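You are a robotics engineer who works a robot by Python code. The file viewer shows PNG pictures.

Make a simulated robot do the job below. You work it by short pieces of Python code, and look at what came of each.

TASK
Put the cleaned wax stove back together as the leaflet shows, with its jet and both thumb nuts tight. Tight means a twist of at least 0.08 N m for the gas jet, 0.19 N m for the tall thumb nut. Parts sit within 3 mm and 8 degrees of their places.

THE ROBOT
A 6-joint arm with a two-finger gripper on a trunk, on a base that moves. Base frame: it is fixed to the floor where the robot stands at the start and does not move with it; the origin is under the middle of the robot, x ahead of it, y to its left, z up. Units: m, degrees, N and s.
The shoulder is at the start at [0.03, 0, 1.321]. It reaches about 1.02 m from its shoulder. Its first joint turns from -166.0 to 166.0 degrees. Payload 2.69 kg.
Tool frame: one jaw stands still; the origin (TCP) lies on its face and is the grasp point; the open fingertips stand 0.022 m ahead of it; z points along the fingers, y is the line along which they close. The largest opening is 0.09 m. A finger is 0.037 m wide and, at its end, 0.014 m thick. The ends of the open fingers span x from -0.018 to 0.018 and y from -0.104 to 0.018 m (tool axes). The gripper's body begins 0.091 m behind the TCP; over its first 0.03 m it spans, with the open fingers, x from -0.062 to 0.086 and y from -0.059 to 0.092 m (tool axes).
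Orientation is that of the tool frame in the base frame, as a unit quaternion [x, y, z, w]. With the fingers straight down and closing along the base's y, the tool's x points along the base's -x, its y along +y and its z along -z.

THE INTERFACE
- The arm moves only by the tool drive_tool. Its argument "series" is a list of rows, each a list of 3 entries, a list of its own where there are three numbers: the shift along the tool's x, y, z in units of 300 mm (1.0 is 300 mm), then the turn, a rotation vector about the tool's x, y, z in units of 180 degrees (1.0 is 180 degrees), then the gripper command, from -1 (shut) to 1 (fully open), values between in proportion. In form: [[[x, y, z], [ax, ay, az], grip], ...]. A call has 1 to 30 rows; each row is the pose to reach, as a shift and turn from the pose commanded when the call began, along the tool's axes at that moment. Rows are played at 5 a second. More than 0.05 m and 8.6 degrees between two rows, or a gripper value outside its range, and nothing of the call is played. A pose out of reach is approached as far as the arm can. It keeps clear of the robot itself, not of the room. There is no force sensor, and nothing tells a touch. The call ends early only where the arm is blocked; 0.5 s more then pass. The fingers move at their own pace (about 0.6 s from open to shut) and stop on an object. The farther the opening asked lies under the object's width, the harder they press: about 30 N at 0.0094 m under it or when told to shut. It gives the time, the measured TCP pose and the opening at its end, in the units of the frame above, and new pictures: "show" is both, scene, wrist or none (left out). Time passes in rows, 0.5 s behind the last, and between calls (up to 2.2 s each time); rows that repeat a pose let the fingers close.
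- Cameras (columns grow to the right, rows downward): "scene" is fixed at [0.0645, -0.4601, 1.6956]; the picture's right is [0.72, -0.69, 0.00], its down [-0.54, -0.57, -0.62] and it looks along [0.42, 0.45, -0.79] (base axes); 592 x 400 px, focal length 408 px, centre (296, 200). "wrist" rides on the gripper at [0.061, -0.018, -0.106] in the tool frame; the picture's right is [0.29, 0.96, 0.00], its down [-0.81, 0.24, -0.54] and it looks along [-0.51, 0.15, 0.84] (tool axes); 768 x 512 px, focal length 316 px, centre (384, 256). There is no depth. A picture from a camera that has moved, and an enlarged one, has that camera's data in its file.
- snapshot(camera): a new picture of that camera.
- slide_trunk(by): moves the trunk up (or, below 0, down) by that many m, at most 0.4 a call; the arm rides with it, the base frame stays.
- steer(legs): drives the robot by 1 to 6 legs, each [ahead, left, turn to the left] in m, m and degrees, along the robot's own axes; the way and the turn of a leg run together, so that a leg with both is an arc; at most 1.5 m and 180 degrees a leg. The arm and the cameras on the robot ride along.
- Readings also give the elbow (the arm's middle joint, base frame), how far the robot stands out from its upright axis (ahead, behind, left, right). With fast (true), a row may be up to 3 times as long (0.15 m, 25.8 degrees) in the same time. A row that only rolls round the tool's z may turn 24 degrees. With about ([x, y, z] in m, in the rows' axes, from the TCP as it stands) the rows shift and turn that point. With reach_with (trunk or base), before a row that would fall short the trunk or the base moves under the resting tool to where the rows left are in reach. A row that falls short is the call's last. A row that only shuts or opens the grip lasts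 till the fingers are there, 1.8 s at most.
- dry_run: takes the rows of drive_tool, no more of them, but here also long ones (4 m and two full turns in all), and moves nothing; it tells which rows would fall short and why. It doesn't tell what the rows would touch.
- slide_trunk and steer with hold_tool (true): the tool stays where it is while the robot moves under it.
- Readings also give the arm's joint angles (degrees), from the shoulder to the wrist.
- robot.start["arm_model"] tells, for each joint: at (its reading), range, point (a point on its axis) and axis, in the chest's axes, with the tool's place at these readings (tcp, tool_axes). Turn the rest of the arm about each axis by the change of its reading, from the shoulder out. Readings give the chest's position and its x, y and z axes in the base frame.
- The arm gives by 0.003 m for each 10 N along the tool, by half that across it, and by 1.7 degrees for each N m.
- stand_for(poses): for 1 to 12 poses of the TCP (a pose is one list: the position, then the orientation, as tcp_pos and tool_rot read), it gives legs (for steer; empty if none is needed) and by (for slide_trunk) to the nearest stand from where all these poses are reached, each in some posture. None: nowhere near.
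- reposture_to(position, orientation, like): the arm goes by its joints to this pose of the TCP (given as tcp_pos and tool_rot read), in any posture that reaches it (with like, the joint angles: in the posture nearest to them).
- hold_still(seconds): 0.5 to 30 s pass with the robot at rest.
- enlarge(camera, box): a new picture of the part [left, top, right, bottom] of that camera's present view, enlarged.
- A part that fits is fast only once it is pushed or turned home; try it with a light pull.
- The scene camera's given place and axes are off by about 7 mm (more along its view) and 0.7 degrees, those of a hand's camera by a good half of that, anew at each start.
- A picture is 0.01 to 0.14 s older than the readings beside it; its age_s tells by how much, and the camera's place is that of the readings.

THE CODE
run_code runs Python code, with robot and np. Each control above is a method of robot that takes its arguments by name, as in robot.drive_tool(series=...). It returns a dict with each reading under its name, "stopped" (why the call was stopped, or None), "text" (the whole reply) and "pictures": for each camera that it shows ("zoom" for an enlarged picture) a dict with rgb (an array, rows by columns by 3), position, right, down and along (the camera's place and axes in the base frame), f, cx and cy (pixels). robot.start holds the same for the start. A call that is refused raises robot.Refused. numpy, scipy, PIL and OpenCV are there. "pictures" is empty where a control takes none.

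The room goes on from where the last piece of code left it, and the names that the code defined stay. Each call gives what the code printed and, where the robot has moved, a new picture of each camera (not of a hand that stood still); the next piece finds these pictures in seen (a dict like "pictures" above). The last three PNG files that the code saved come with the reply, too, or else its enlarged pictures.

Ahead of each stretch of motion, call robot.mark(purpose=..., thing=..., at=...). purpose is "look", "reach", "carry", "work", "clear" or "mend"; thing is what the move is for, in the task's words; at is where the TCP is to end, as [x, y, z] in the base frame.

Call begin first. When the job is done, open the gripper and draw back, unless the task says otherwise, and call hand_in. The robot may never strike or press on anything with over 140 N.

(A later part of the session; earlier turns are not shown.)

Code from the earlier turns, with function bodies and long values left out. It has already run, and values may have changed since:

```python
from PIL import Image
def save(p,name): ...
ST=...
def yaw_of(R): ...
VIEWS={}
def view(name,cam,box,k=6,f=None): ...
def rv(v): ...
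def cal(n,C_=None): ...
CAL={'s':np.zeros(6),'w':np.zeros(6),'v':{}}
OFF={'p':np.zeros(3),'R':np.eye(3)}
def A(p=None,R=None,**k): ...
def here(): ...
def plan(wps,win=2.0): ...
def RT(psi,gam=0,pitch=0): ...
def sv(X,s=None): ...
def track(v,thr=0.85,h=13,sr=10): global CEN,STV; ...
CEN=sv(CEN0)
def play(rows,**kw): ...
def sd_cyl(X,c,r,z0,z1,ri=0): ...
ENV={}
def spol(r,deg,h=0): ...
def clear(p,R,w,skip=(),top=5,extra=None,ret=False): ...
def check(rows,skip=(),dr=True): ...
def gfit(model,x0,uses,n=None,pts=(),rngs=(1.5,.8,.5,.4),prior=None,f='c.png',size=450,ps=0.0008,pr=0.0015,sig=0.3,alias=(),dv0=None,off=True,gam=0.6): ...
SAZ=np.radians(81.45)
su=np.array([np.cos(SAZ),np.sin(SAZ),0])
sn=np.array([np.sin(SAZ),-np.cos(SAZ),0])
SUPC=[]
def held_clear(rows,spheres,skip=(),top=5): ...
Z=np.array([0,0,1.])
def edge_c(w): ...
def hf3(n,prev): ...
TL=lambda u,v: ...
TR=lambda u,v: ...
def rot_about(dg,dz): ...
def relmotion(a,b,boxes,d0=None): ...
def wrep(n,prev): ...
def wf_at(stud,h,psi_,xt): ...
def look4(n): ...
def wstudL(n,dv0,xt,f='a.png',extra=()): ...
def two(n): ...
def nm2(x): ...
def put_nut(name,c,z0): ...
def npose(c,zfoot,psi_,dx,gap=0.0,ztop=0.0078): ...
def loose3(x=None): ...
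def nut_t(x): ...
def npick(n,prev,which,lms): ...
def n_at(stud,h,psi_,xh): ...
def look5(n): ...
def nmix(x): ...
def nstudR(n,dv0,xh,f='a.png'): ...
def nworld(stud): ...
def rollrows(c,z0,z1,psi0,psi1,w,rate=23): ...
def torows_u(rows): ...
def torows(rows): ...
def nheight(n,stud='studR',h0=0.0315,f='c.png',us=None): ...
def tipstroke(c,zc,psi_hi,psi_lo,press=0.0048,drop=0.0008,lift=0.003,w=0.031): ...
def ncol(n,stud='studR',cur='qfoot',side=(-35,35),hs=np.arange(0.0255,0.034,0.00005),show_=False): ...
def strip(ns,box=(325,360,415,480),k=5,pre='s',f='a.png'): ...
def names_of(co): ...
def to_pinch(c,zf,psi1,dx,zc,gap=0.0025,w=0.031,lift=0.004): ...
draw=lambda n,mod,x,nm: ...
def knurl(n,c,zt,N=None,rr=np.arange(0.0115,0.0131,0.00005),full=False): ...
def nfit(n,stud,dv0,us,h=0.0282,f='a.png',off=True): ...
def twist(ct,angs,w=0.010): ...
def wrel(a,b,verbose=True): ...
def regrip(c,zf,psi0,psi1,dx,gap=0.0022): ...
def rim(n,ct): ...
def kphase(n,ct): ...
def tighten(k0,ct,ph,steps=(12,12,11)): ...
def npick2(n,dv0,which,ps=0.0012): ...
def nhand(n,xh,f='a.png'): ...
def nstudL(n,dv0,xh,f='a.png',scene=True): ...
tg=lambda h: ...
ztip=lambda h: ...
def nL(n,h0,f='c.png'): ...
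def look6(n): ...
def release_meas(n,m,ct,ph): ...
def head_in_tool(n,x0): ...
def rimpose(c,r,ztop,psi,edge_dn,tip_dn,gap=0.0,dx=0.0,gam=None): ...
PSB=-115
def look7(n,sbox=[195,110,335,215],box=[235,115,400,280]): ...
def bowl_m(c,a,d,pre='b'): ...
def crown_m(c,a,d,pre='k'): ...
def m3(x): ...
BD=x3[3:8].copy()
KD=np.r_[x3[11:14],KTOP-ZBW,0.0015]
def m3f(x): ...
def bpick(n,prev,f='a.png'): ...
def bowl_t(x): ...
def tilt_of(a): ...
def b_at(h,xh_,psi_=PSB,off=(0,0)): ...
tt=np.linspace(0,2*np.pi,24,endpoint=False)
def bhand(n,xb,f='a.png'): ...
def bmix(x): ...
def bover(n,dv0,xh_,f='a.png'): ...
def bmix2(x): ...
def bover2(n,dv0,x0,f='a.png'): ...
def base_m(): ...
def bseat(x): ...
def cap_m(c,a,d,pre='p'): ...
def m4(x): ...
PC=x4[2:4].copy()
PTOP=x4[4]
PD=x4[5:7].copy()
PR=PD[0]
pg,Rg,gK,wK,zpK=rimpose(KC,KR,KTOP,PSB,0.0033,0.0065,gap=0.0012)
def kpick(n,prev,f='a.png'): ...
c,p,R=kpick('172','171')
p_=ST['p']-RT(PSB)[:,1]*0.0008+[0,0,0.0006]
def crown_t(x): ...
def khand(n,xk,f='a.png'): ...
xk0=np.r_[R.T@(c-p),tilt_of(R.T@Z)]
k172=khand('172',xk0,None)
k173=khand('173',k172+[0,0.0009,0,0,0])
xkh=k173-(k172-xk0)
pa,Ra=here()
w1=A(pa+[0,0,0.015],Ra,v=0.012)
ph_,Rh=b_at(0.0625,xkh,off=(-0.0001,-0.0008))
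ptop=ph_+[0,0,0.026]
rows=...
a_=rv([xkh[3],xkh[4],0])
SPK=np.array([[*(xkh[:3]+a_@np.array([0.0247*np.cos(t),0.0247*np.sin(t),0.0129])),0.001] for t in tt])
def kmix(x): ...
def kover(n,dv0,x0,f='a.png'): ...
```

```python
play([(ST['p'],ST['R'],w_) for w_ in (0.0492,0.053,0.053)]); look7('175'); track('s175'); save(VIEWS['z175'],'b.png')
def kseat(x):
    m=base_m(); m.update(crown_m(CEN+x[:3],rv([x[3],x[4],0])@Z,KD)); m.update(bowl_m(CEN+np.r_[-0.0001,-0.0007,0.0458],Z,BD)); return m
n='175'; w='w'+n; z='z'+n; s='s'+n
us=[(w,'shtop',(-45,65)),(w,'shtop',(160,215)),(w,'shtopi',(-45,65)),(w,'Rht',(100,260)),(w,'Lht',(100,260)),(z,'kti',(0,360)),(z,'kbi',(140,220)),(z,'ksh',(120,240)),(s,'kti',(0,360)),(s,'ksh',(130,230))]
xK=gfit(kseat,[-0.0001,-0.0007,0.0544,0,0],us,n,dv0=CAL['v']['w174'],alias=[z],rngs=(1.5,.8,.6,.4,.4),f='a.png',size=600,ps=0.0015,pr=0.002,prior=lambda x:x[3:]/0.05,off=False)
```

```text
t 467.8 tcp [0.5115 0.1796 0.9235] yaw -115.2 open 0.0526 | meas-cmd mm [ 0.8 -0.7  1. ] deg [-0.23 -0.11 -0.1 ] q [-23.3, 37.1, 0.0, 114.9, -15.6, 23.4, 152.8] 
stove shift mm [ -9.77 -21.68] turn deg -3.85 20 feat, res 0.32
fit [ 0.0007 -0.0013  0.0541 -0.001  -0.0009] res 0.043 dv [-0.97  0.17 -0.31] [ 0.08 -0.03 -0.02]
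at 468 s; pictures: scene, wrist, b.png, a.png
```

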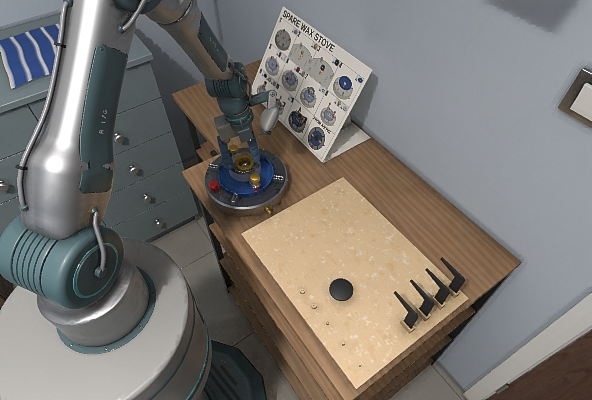

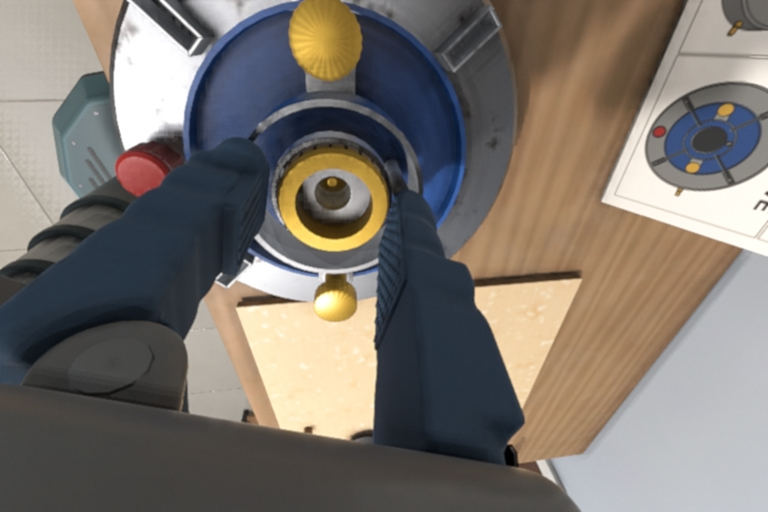

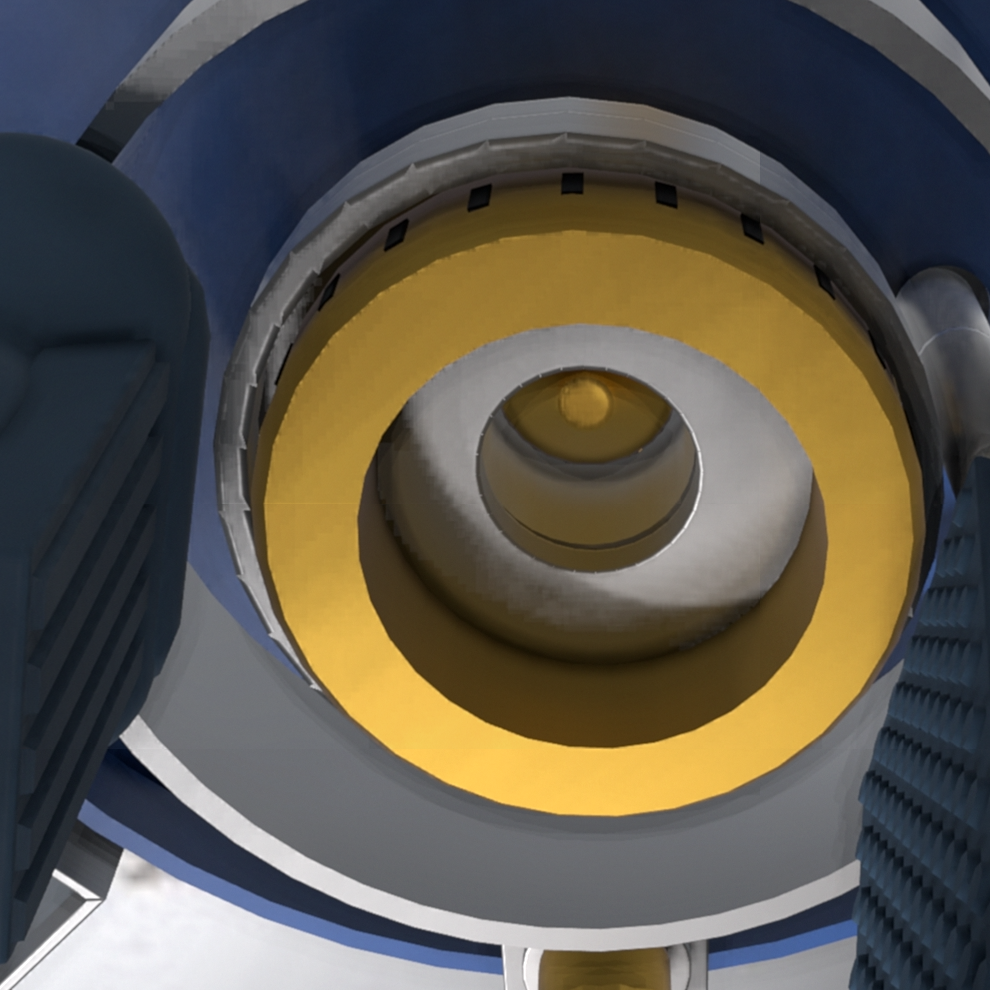

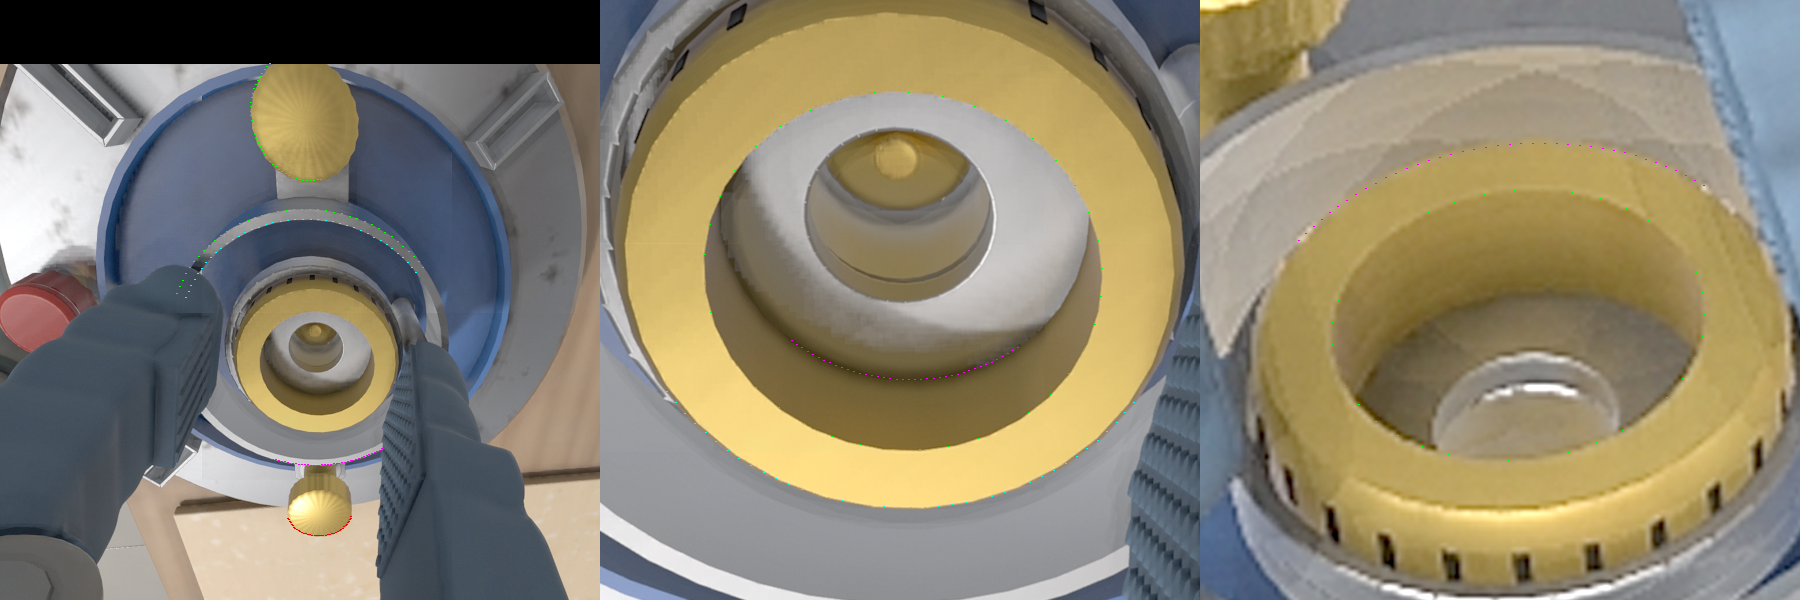

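```python
ck=CEN+xK[:3]; ENV['crownS']=lambda X,c=tuple(ck[:2]),z1=ck[2]:sd_cyl(X,c,0.0257,z1-0.0139,z1,0)
pa,Ra=here(); w1=A(pa+[0,0,0.025],Ra,v=0.016)
OFF['p']=np.array([0.001,-0.0003,0.0009]); OFF['R']=rv(np.radians([0.0,0.05,0.1]))
pg,Rg,gP,wP,zpP=rimpose(PC,PR,PTOP,PSB,0.002,0.0055,gap=0.004); ph_=pg+[0,0,0.011]; print(gP,wP)
rows=plan([w1,A([0.497,0.07,0.945],Rg,w=0.064),A(ph_+[0.005,0.04,0.04],Rg),A(ph_+[0,0,0.014],Rg,v=0.03),A(ph_,Rg,v=0.016)],win=1.4)
check(rows); robot.mark(purpose='reach',thing='cap',at=[float(v) for v in pg])
play(rows); look7('176',[295,245,395,335],[235,115,400,280]); save(VIEWS['s176'],'b.png')
def ppick(n,dv0,f='a.png'):
    z='z'+n; s='s'+n; us=[(z,'pt',(110,250)),(z,'pt',(-60,60)),(z,'pb',(-40,40)),(s,'pb',(-30,70)),(s,'pt',(110,200))]
    x=gfit(lambda x:cap_m(np.r_[x,PTOP],Z,PD),PC,us,n,dv0=dv0,alias=[z],rngs=(1.6,1.2,.8,.5,.4),f=f,size=700,ps=0.0015,pr=0.001,prior=lambda x:(x-PC)/0.0003)
    p,R=cal('w'+n)['tool']; c=np.r_[x,PTOP]; yy=RT(yaw_of(R))[:,1]; e=p+R@edge_c(wP)
    print('top centre in tool',(R.T@(c-p)*1e3).round(2),'pad gap %.2f'%(-(R.T@(c+yy*PR-p))[1]*1e3),'edge under top %.2f'%((PTOP-e[2])*1e3)); return c,p,R
c,p,R=ppick('176',[0.0005,0.001,0.0003,0,0,0])
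```

```text
7.986987727582151 0.05453196456801754
15 rows; q min [-23.  31.   0. 115. -15.   9.  84.] max [ 29.  44.   0. 127.   3.  26. 152.] end [ 29.  44.   0. 119.   3.   9.  84.] max step [5. 2. 0. 3. 4. 2. 9.] err 0.0
path: ring/edge 3.5 @0.2  crownS/fixed 4.9 @0.2  cap/fixed 6.6 @15.0  ignel/fixed 7.6 @0.2  bowlS/edge 9.6 @0.2  ign/fixed 13.0 @0.2  pg2/bump 15.4 @15.0
every row is in reach
t 471.7 tcp [ 0.4623 -0.2325  0.848 ] yaw -115.1 open 0.0635 | meas-cmd mm [-1.1 -1.  -0.3] deg [-0.02 -0.18 -0.03] q [28.6, 44.6, 0.0, 119.4, 4.0, 7.7, 82.7] 
fit [ 0.438  -0.2196] res 0.018 dv [1.01 0.65 0.14] [ 0. -0. -0.]
OFF [ 0.12 -0.15 -0.15] [-0.01 -0.13 -0.09]
top centre in tool [  0.07 -31.93  23.99] pad gap 4.50 edge under top -7.59
at 472 s; pictures: scene, wrist, b.png, a.png
```

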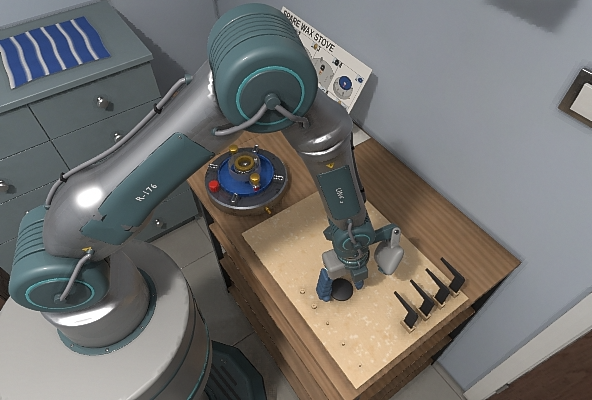

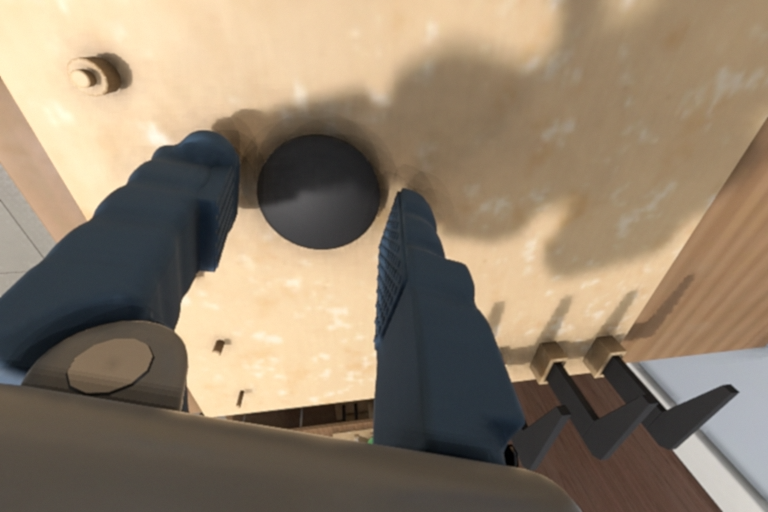

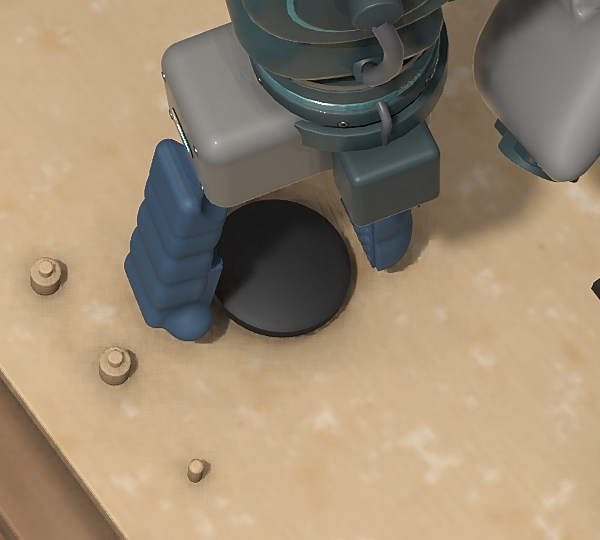

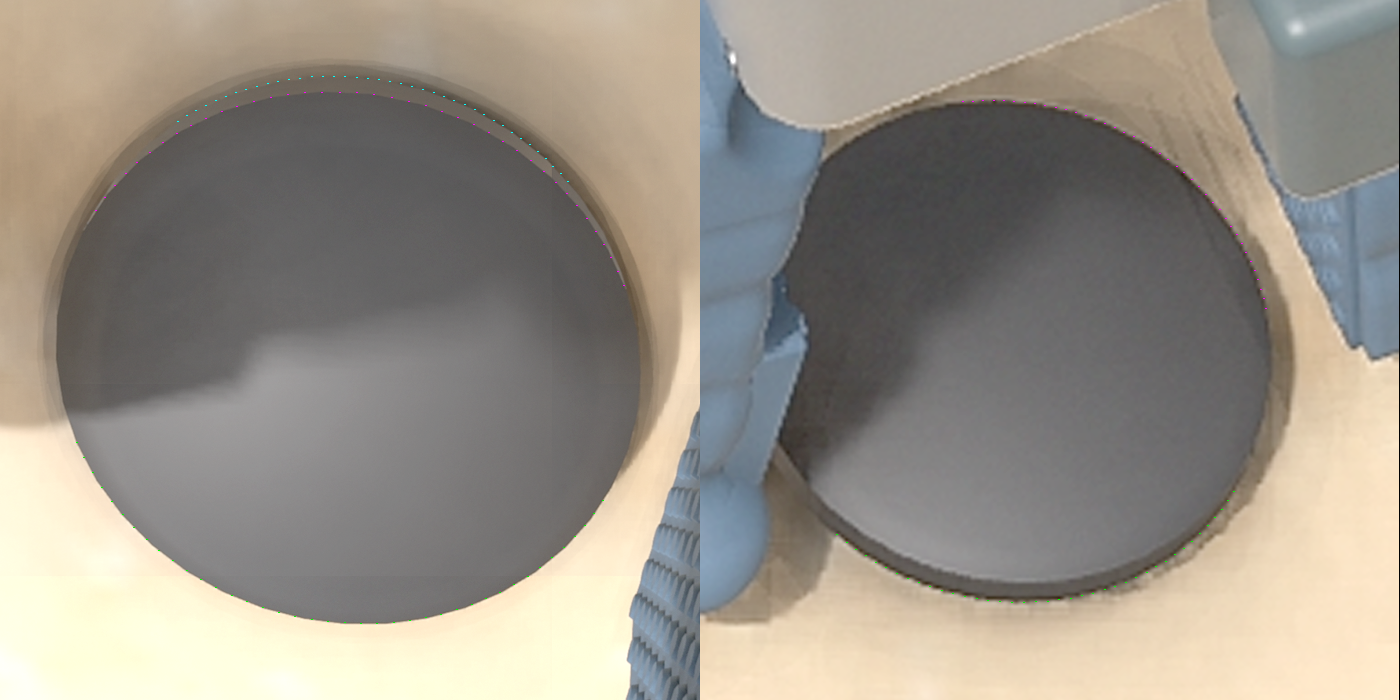

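```python
PC=c[:2].copy(); OFF['p']=np.array([0.0004,-0.0002,0.0003])
pg,Rg,gP,wP,zpP=rimpose(PC,PR,PTOP,PSB,0.0019,0.0055,gap=0.0012)
play(plan([A(pg,Rg,v=0.006)],win=0.8)); look7('177',[295,245,395,335],[235,115,400,280]); c,p,R=ppick('177',CAL['v']['w176'])
```

```text
t 472.8 tcp [ 0.4606 -0.2332  0.8387] yaw -114.6 open 0.0635 | meas-cmd mm [-0.9 -2.7  0.8] deg [-0.09 -0.42  0.29] q [28.6, 45.8, 0.0, 119.4, 5.4, 6.6, 80.8] 
fit [ 0.438  -0.2196] res 0.022 dv [0.55 1.21 0.85] [ 0.  0. -0.]
OFF [ 0.11 -0.1   0.99] [-0.01 -0.4   0.2 ]
top centre in tool [  0.1  -28.46  15.13] pad gap 1.03 edge under top 1.67
at 473 s; pictures: scene, wrist, a.png
```

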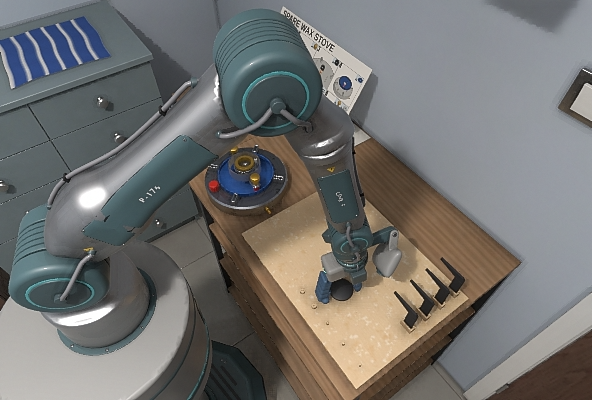

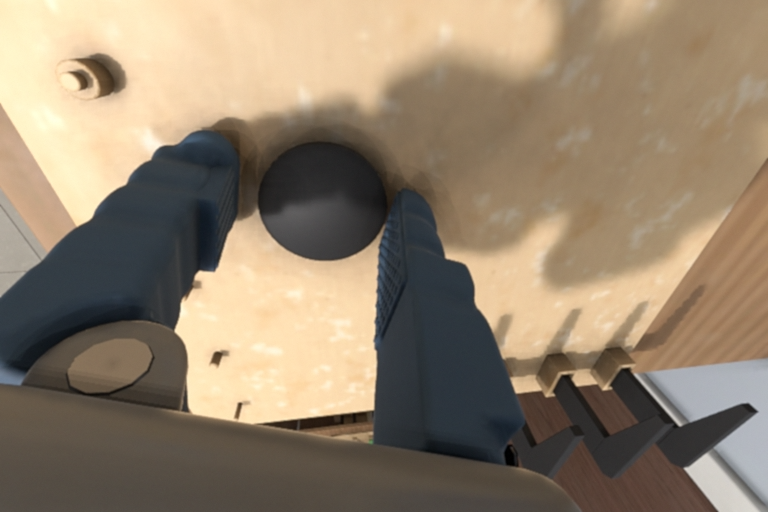

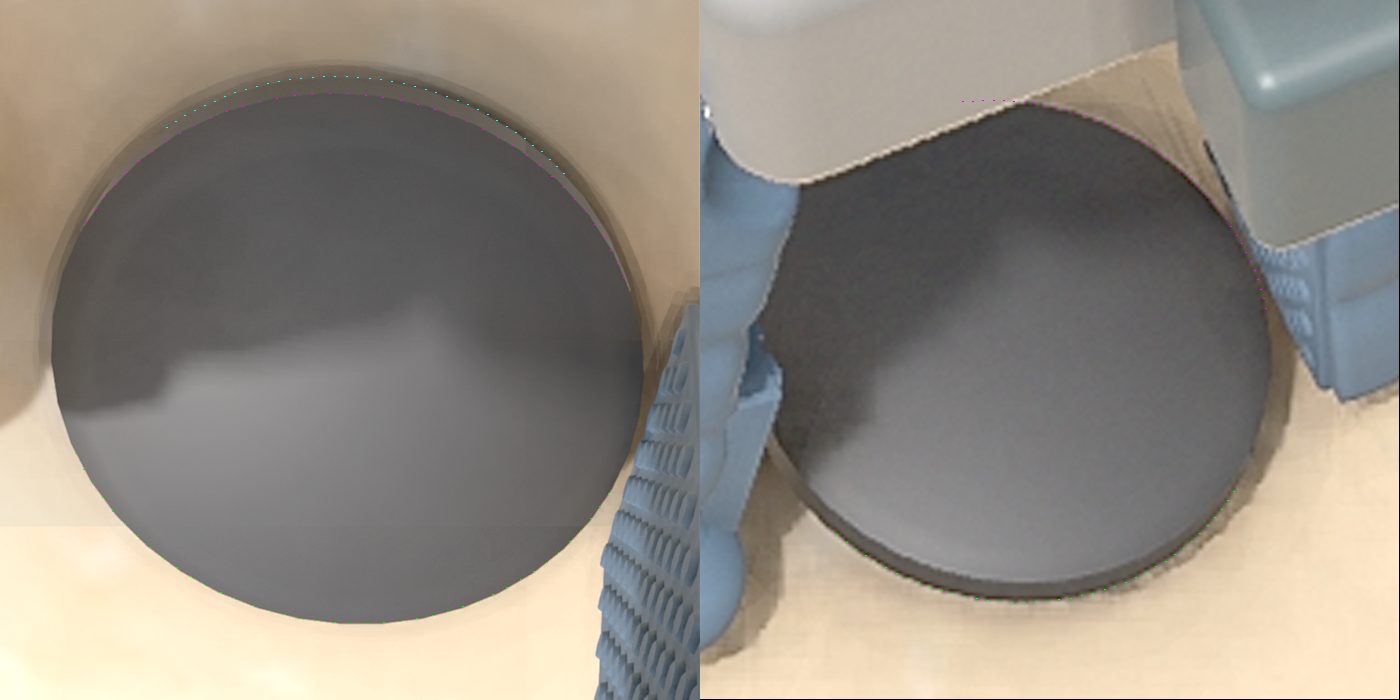

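```python
p_=ST['p']-RT(PSB)[:,1]*0.0008+[0,0,-0.0004]
play([(p_,ST['R'],w_) for w_ in (0.064,0.058,0.054,0.0505,0.0505)]); look7('178',[295,245,395,335],[235,115,400,280])
def cap_t(x): return cap_m(x[:3],rv([x[3],x[4],0])@np.array([0,0,-1.]),PD)
def phand(n,xk,f='a.png'):
    z='t:z'+n; us=[(z,'pt',(110,250)),(z,'pt',(-70,70)),(z,'pb',(-40,40))]
    return gfit(cap_t,xk,us,None,rngs=(1.5,1.0,.6,.4,.3),f=f,size=700,prior=lambda x:(x[3:]-xk[3:])/0.02)
xp0=np.r_[R.T@(c-p),tilt_of(R.T@Z)]; print(xp0); p177=phand('177',xp0,None); p178=phand('178',p177+[0,0.001,0,0,0]); xph=p178-(p177-xp0); print(xph)
```

```text
t 474.4 tcp [ 0.4603 -0.2308  0.8378] yaw -114.7 open 0.0546 | meas-cmd mm [-0.5 -0.6  0.3] deg [ 0.08 -0.05  0.19] q [28.6, 45.9, 0.0, 119.2, 5.3, 6.9, 80.9] 
[ 0.0001 -0.0285  0.0151  0.1422 -0.0019]
fit [ 0.0001 -0.0285  0.0152  0.1411 -0.0031] res 0.021
fit [-0.0003 -0.0273  0.0146  0.1364 -0.0037] res 0.018
[-0.0002 -0.0273  0.0145  0.1374 -0.0025]
at 474 s; pictures: scene, wrist, a.png
```

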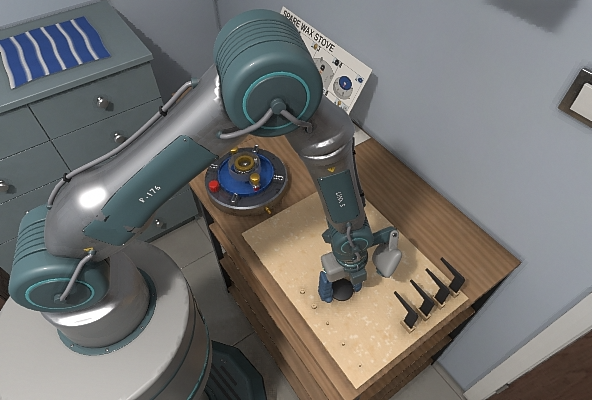

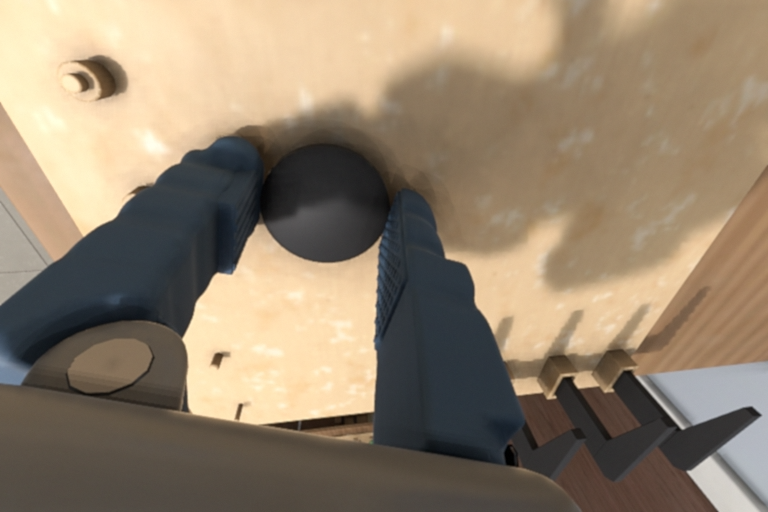

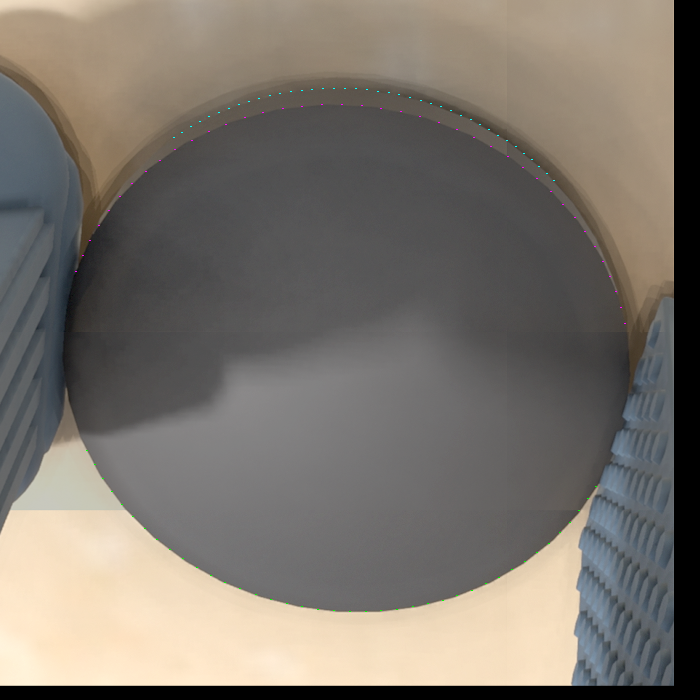

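```python
ENV.pop('cap',None); gB=gP
pa,Ra=here(); w1=A(pa+[0,0,0.015],Ra,v=0.012)
OFF['p']=np.array([0.0,-0.0004,0.0002]); OFF['R']=rv(np.radians([0.03,-0.18,0.05]))
ph_,Rh=b_at(0.0667,xph,off=(0.0006,-0.0012)); ptop=ph_+[0,0,0.020]
rows=plan([w1,A(np.r_[pa[:2]+[0.010,0.08],0.895],Rh),A([ptop[0]-0.012,0.08,ptop[2]+0.003],Rh),A(ptop,Rh),A(ph_,Rh,v=0.012)],win=1.5)
check(rows); a_=rv([xph[3],xph[4],0]); SPP=np.array([[*(xph[:3]+a_@np.array([r*np.cos(t),r*np.sin(t),h])),0.001] for t in tt for r,h in ((0.0267,0.0044),(0.0165,0.0092))]); held_clear(rows,SPP)
robot.mark(purpose='carry',thing='cap',at=[float(v) for v in ph_-[0,0,0.006]])
play(rows); look7('179'); track('s179'); save(VIEWS['z179'],'b.png'); save(VIEWS['s179'],'c.png')
```

```text
15 rows; q min [-23.  31.   0. 114. -14.   8.  85.] max [ 28.  45.   0. 126.   2.  26. 151.] end [-23.  37.   0. 114. -14.  25. 151.] max step [5. 3. 0. 3. 3. 3. 8.] err 0.0
path: crownS/edge 5.0 @15.0  ring/tip 8.0 @15.0  ignel/fixed 11.0 @15.0  bowlS/edge 11.5 @15.0  table/edge 12.2 @0.2  ped2/bump 16.1 @0.2  ign/fixed 16.8 @15.0
every row is in reach
held: crownS 2.4 @15.0  bowlS 10.8 @15.0  ignel 11.0 @15.0  table 11.7 @0.2  ign 15.5 @15.0
t 478.3 tcp [0.5128 0.1769 0.9274] yaw -114.9 open 0.0546 | meas-cmd mm [-1.  -1.5  0.2] deg [-0.11 -0.13  0.17] q [-22.8, 36.7, 0.0, 114.6, -14.2, 24.0, 150.4] 
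stove shift mm [ -9.76 -21.74] turn deg -3.86 20 feat, res 0.28
at 478 s; pictures: scene, wrist, b.png, c.png
```

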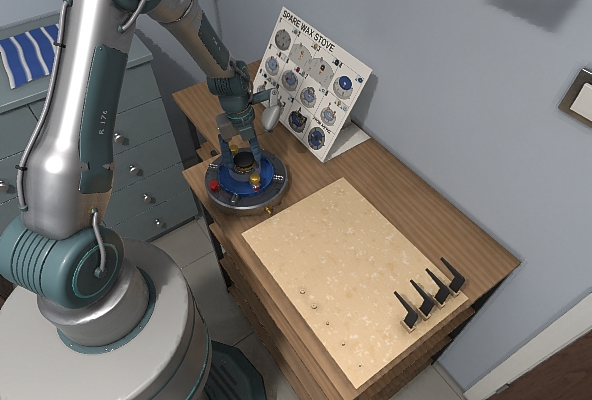

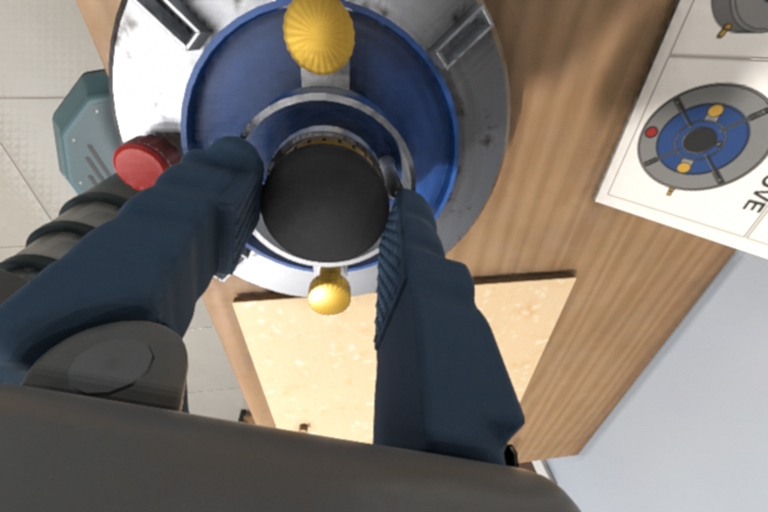

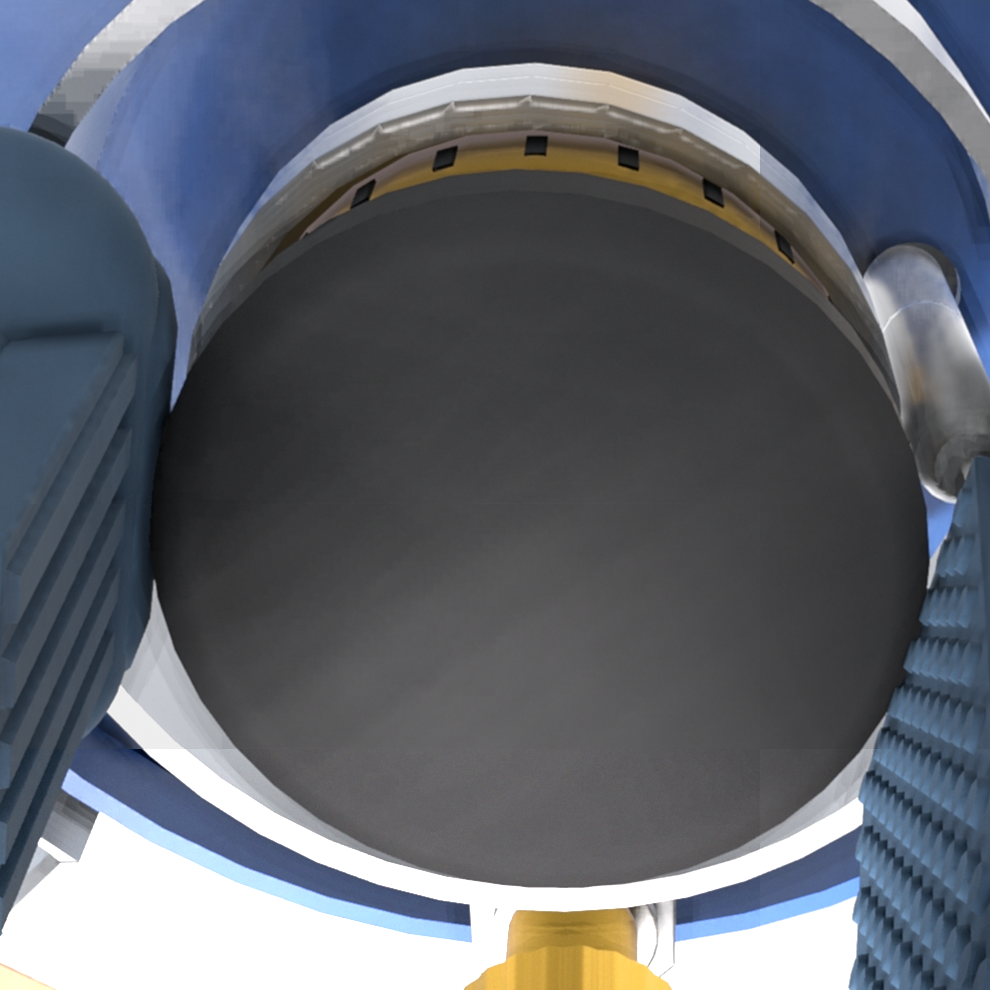

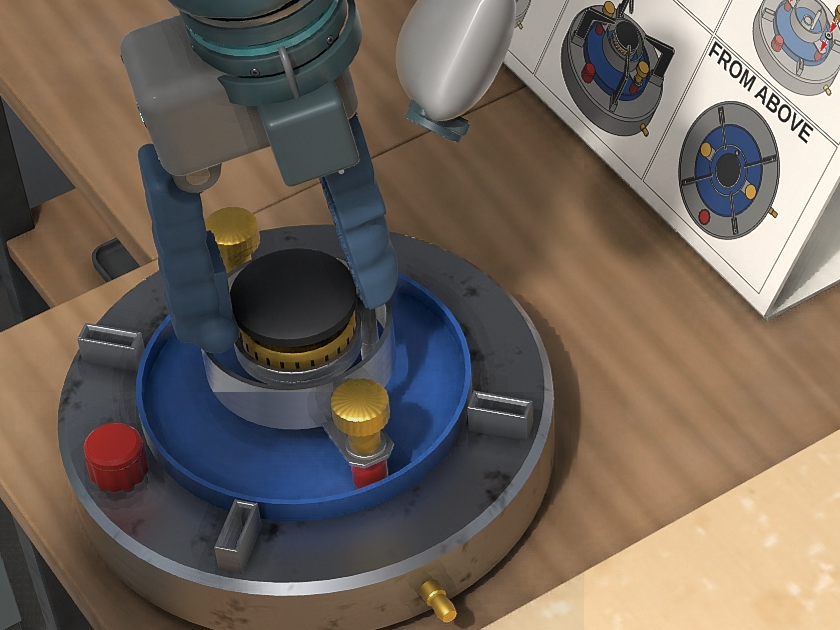

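```python
def pmix(x):
    m=base_m(); m.update(bowl_m(CEN+np.r_[-0.0001,-0.0007,0.0458],Z,BD)); m.update(cap_t(x)); return m
def pover(n,dv0,x0,f='a.png'):
    w='w'+n; z='t:z'+n; s='t:s'+n
    us=[(w,'shtop',(-45,65)),(w,'shtop',(160,215)),(w,'shtopi',(-45,65)),(w,'Rht',(100,260)),(w,'Lht',(100,260)),('z'+n,'bb',(-45,55)),
        (z,'pt',(110,250)),(z,'pt',(-50,50)),(z,'pb',(-40,40)),(s,'pt',(130,220)),(s,'pb',(-50,50))]
    x=gfit(pmix,x0,us,n,dv0=dv0,alias=['z'+n],rngs=(1.2,.8,.6,.4,.4),f=f,size=480,ps=0.0015,pr=0.002,prior=lambda x:np.r_[(x[:3]-x0[:3])/0.0003,(x[3:5]-x0[3:])/0.01])
    p,R=cal(w)['tool']; a=R@cap_t(x)['pt'][2]; e=p+R@x[:3]-a*0.0102-(CEN+xK[:3]); print('spigot - crown top',(e*1000).round(2),a.round(3),'rim',((p+R@x[:3]-CEN)*1e3).round(1)); clear(p,R,0.0546,top=3); return x,e
xp2,e=pover('179',[0,0.0006,0,0,0,0],xph)
```

```text
fit [-0.0003 -0.0273  0.0148  0.136  -0.0067] res 0.039 dv [0.5  0.81 0.44] [-0.01  0.02  0.02]
OFF [-0.08 -0.1   0.44] [-0.06 -0.04  0.27]
spigot - crown top [-0.26  0.25  2.51] [0.003 0.006 1.   ] rim [ 0.4 -1.  66.8]
ring/edge 7.7  crownS/edge 8.2  ignel/fixed 11.3
at 478 s; pictures: a.png
```

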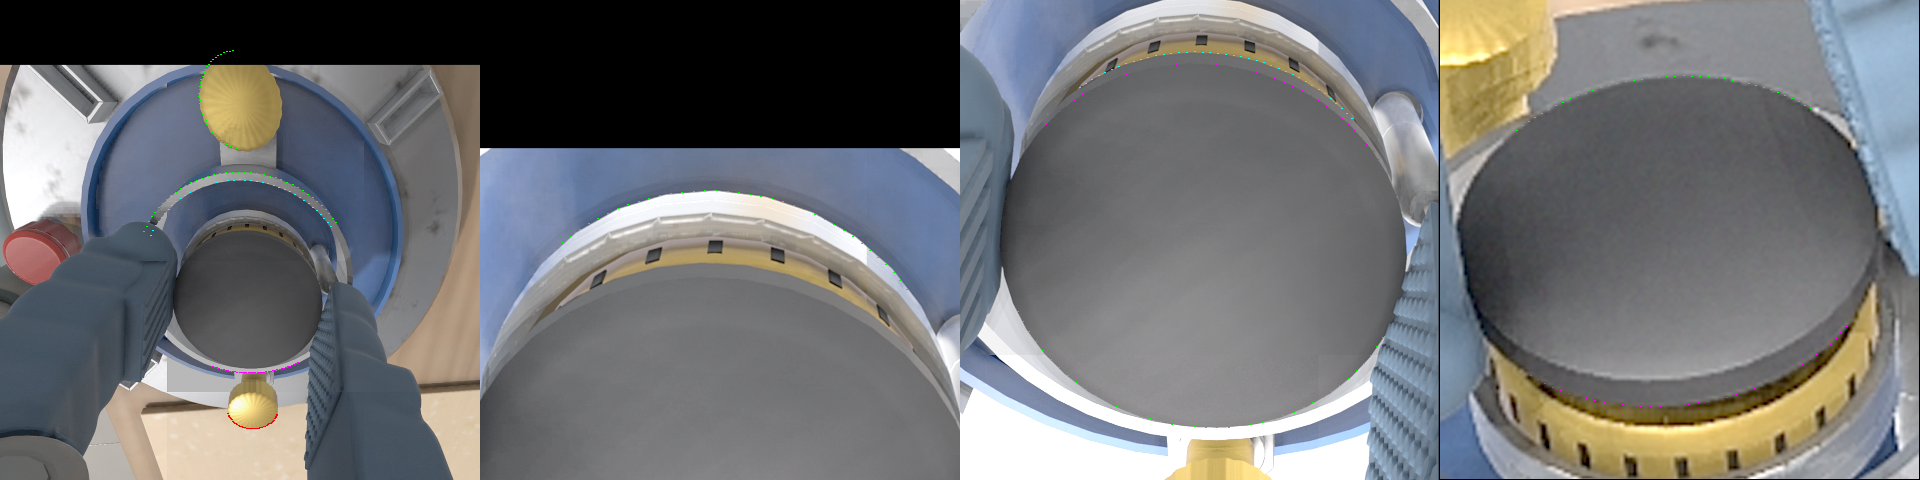

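```python
play([(ST['p']+[0.0001,-0.0001,-d],ST['R'],0.0505) for d in (0.002,0.0045,0.007)]); look7('180'); track('s180'); xp3,e=pover('180',CAL['v']['w179'],xp2)
```

```text
t 479.3 tcp [0.5122 0.1773 0.9203] yaw -114.9 open 0.0546 | meas-cmd mm [-1.7 -1.   0.1] deg [-0.11 -0.13  0.17] q [-22.8, 37.5, 0.0, 114.6, -14.8, 23.2, 151.0] 
stove shift mm [ -9.73 -21.73] turn deg -3.85 22 feat, res 0.30
fit [-0.0003 -0.0273  0.0148  0.1372 -0.0094] res 0.029 dv [0.05 0.96 0.37] [0.03 0.03 0.02]
OFF [-0.64 -0.15  0.46] [-0.07 -0.11  0.22]
spigot - crown top [-0.69  0.1  -4.49] [0.004 0.008 1.   ] rim [ 0.  -1.1 59.8]
ring/edge 1.0  crownS/fixed 2.9  ignel/fixed 4.4
at 479 s; pictures: scene, wrist, a.png
```

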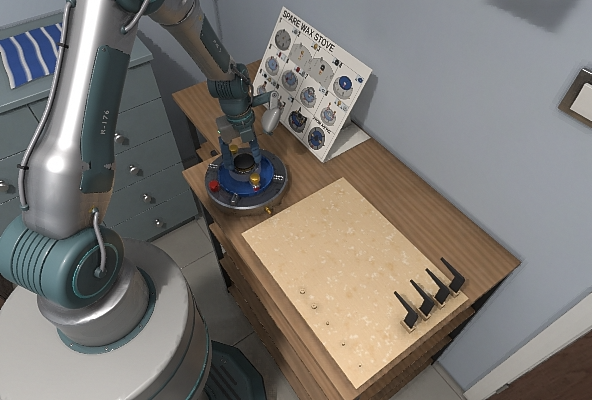

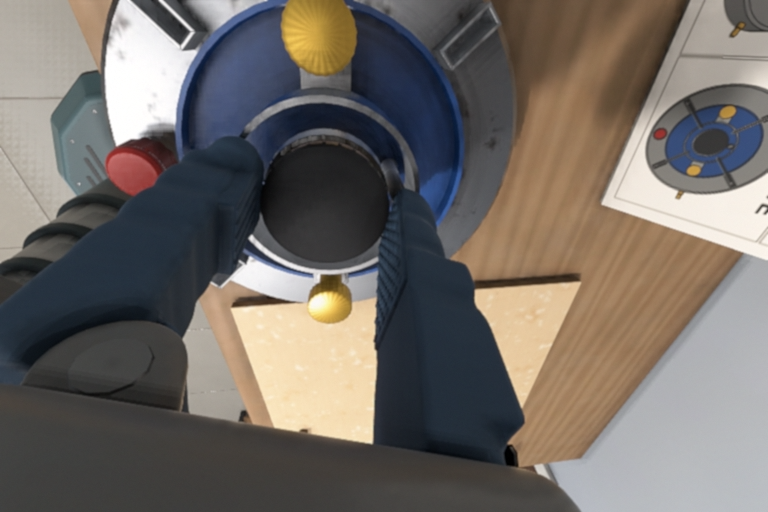

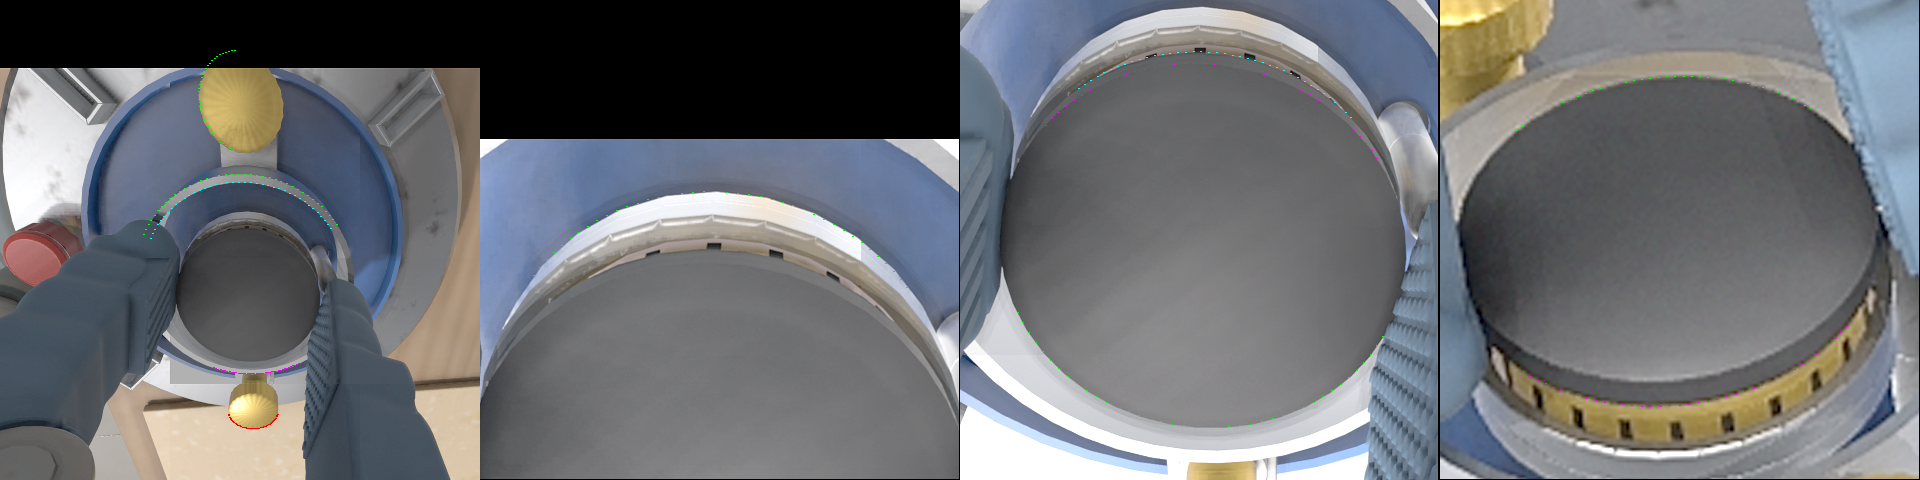

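```python
robot.mark(purpose='clear',thing='cap',at=[0.513,0.177,0.945])
play([(ST['p']-[0,0,0.0003],ST['R'],w_) for w_ in (0.054,0.0595,0.0595)]); look7('181'); track('s181')
print(SUPC,SAZ,su,sn)
for a_ in (45,135,225,315):
    c_=sv(spol(0.09375,a_,0.0158)); print(a_,c_.round(4),np.degrees(np.arctan2(*(c_-CEN)[1::-1])).round(2))
Image.fromarray((np.clip(np.asarray(VIEWS['w134']['rgb']).astype(float)[480:1300,1300:2304]/255,0,1)**0.5*255).astype(np.uint8)).resize((1506,1230),Image.BICUBIC).save('a.png')
im=np.asarray(VIEWS['w181']['rgb']).astype(np.uint8); view('y181','wrist',[420,0,520,90],6,'b.png')
```

```text
t 480.5 tcp [0.5132 0.1781 0.9202] yaw -114.7 open 0.0595 | meas-cmd mm [-0.7 -0.2  0.3] deg [-0.14  0.13  0.32] q [-22.9, 37.7, 0.0, 114.4, -14.9, 23.4, 151.1] 
stove shift mm [ -9.64 -21.72] turn deg -3.84 22 feat, res 0.27
[array([ 0.4798, -0.377 ,  0.8094]), array([ 0.5271, -0.3841,  0.8094]), array([ 0.5745, -0.3913,  0.8094]), array([ 0.622 , -0.3984,  0.8094])] 1.4215706757493816 [0.1487 0.9889 0.    ] [ 0.9889 -0.1487  0.    ]
45 [0.5691 0.2408 0.8584] 33.1
135 [0.4394 0.2681 0.8584] 123.1
225 [0.412  0.1384 0.8584] -146.9
315 [0.5418 0.111  0.8584] -56.9
at 481 s; pictures: scene, wrist, a.png, b.png
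```

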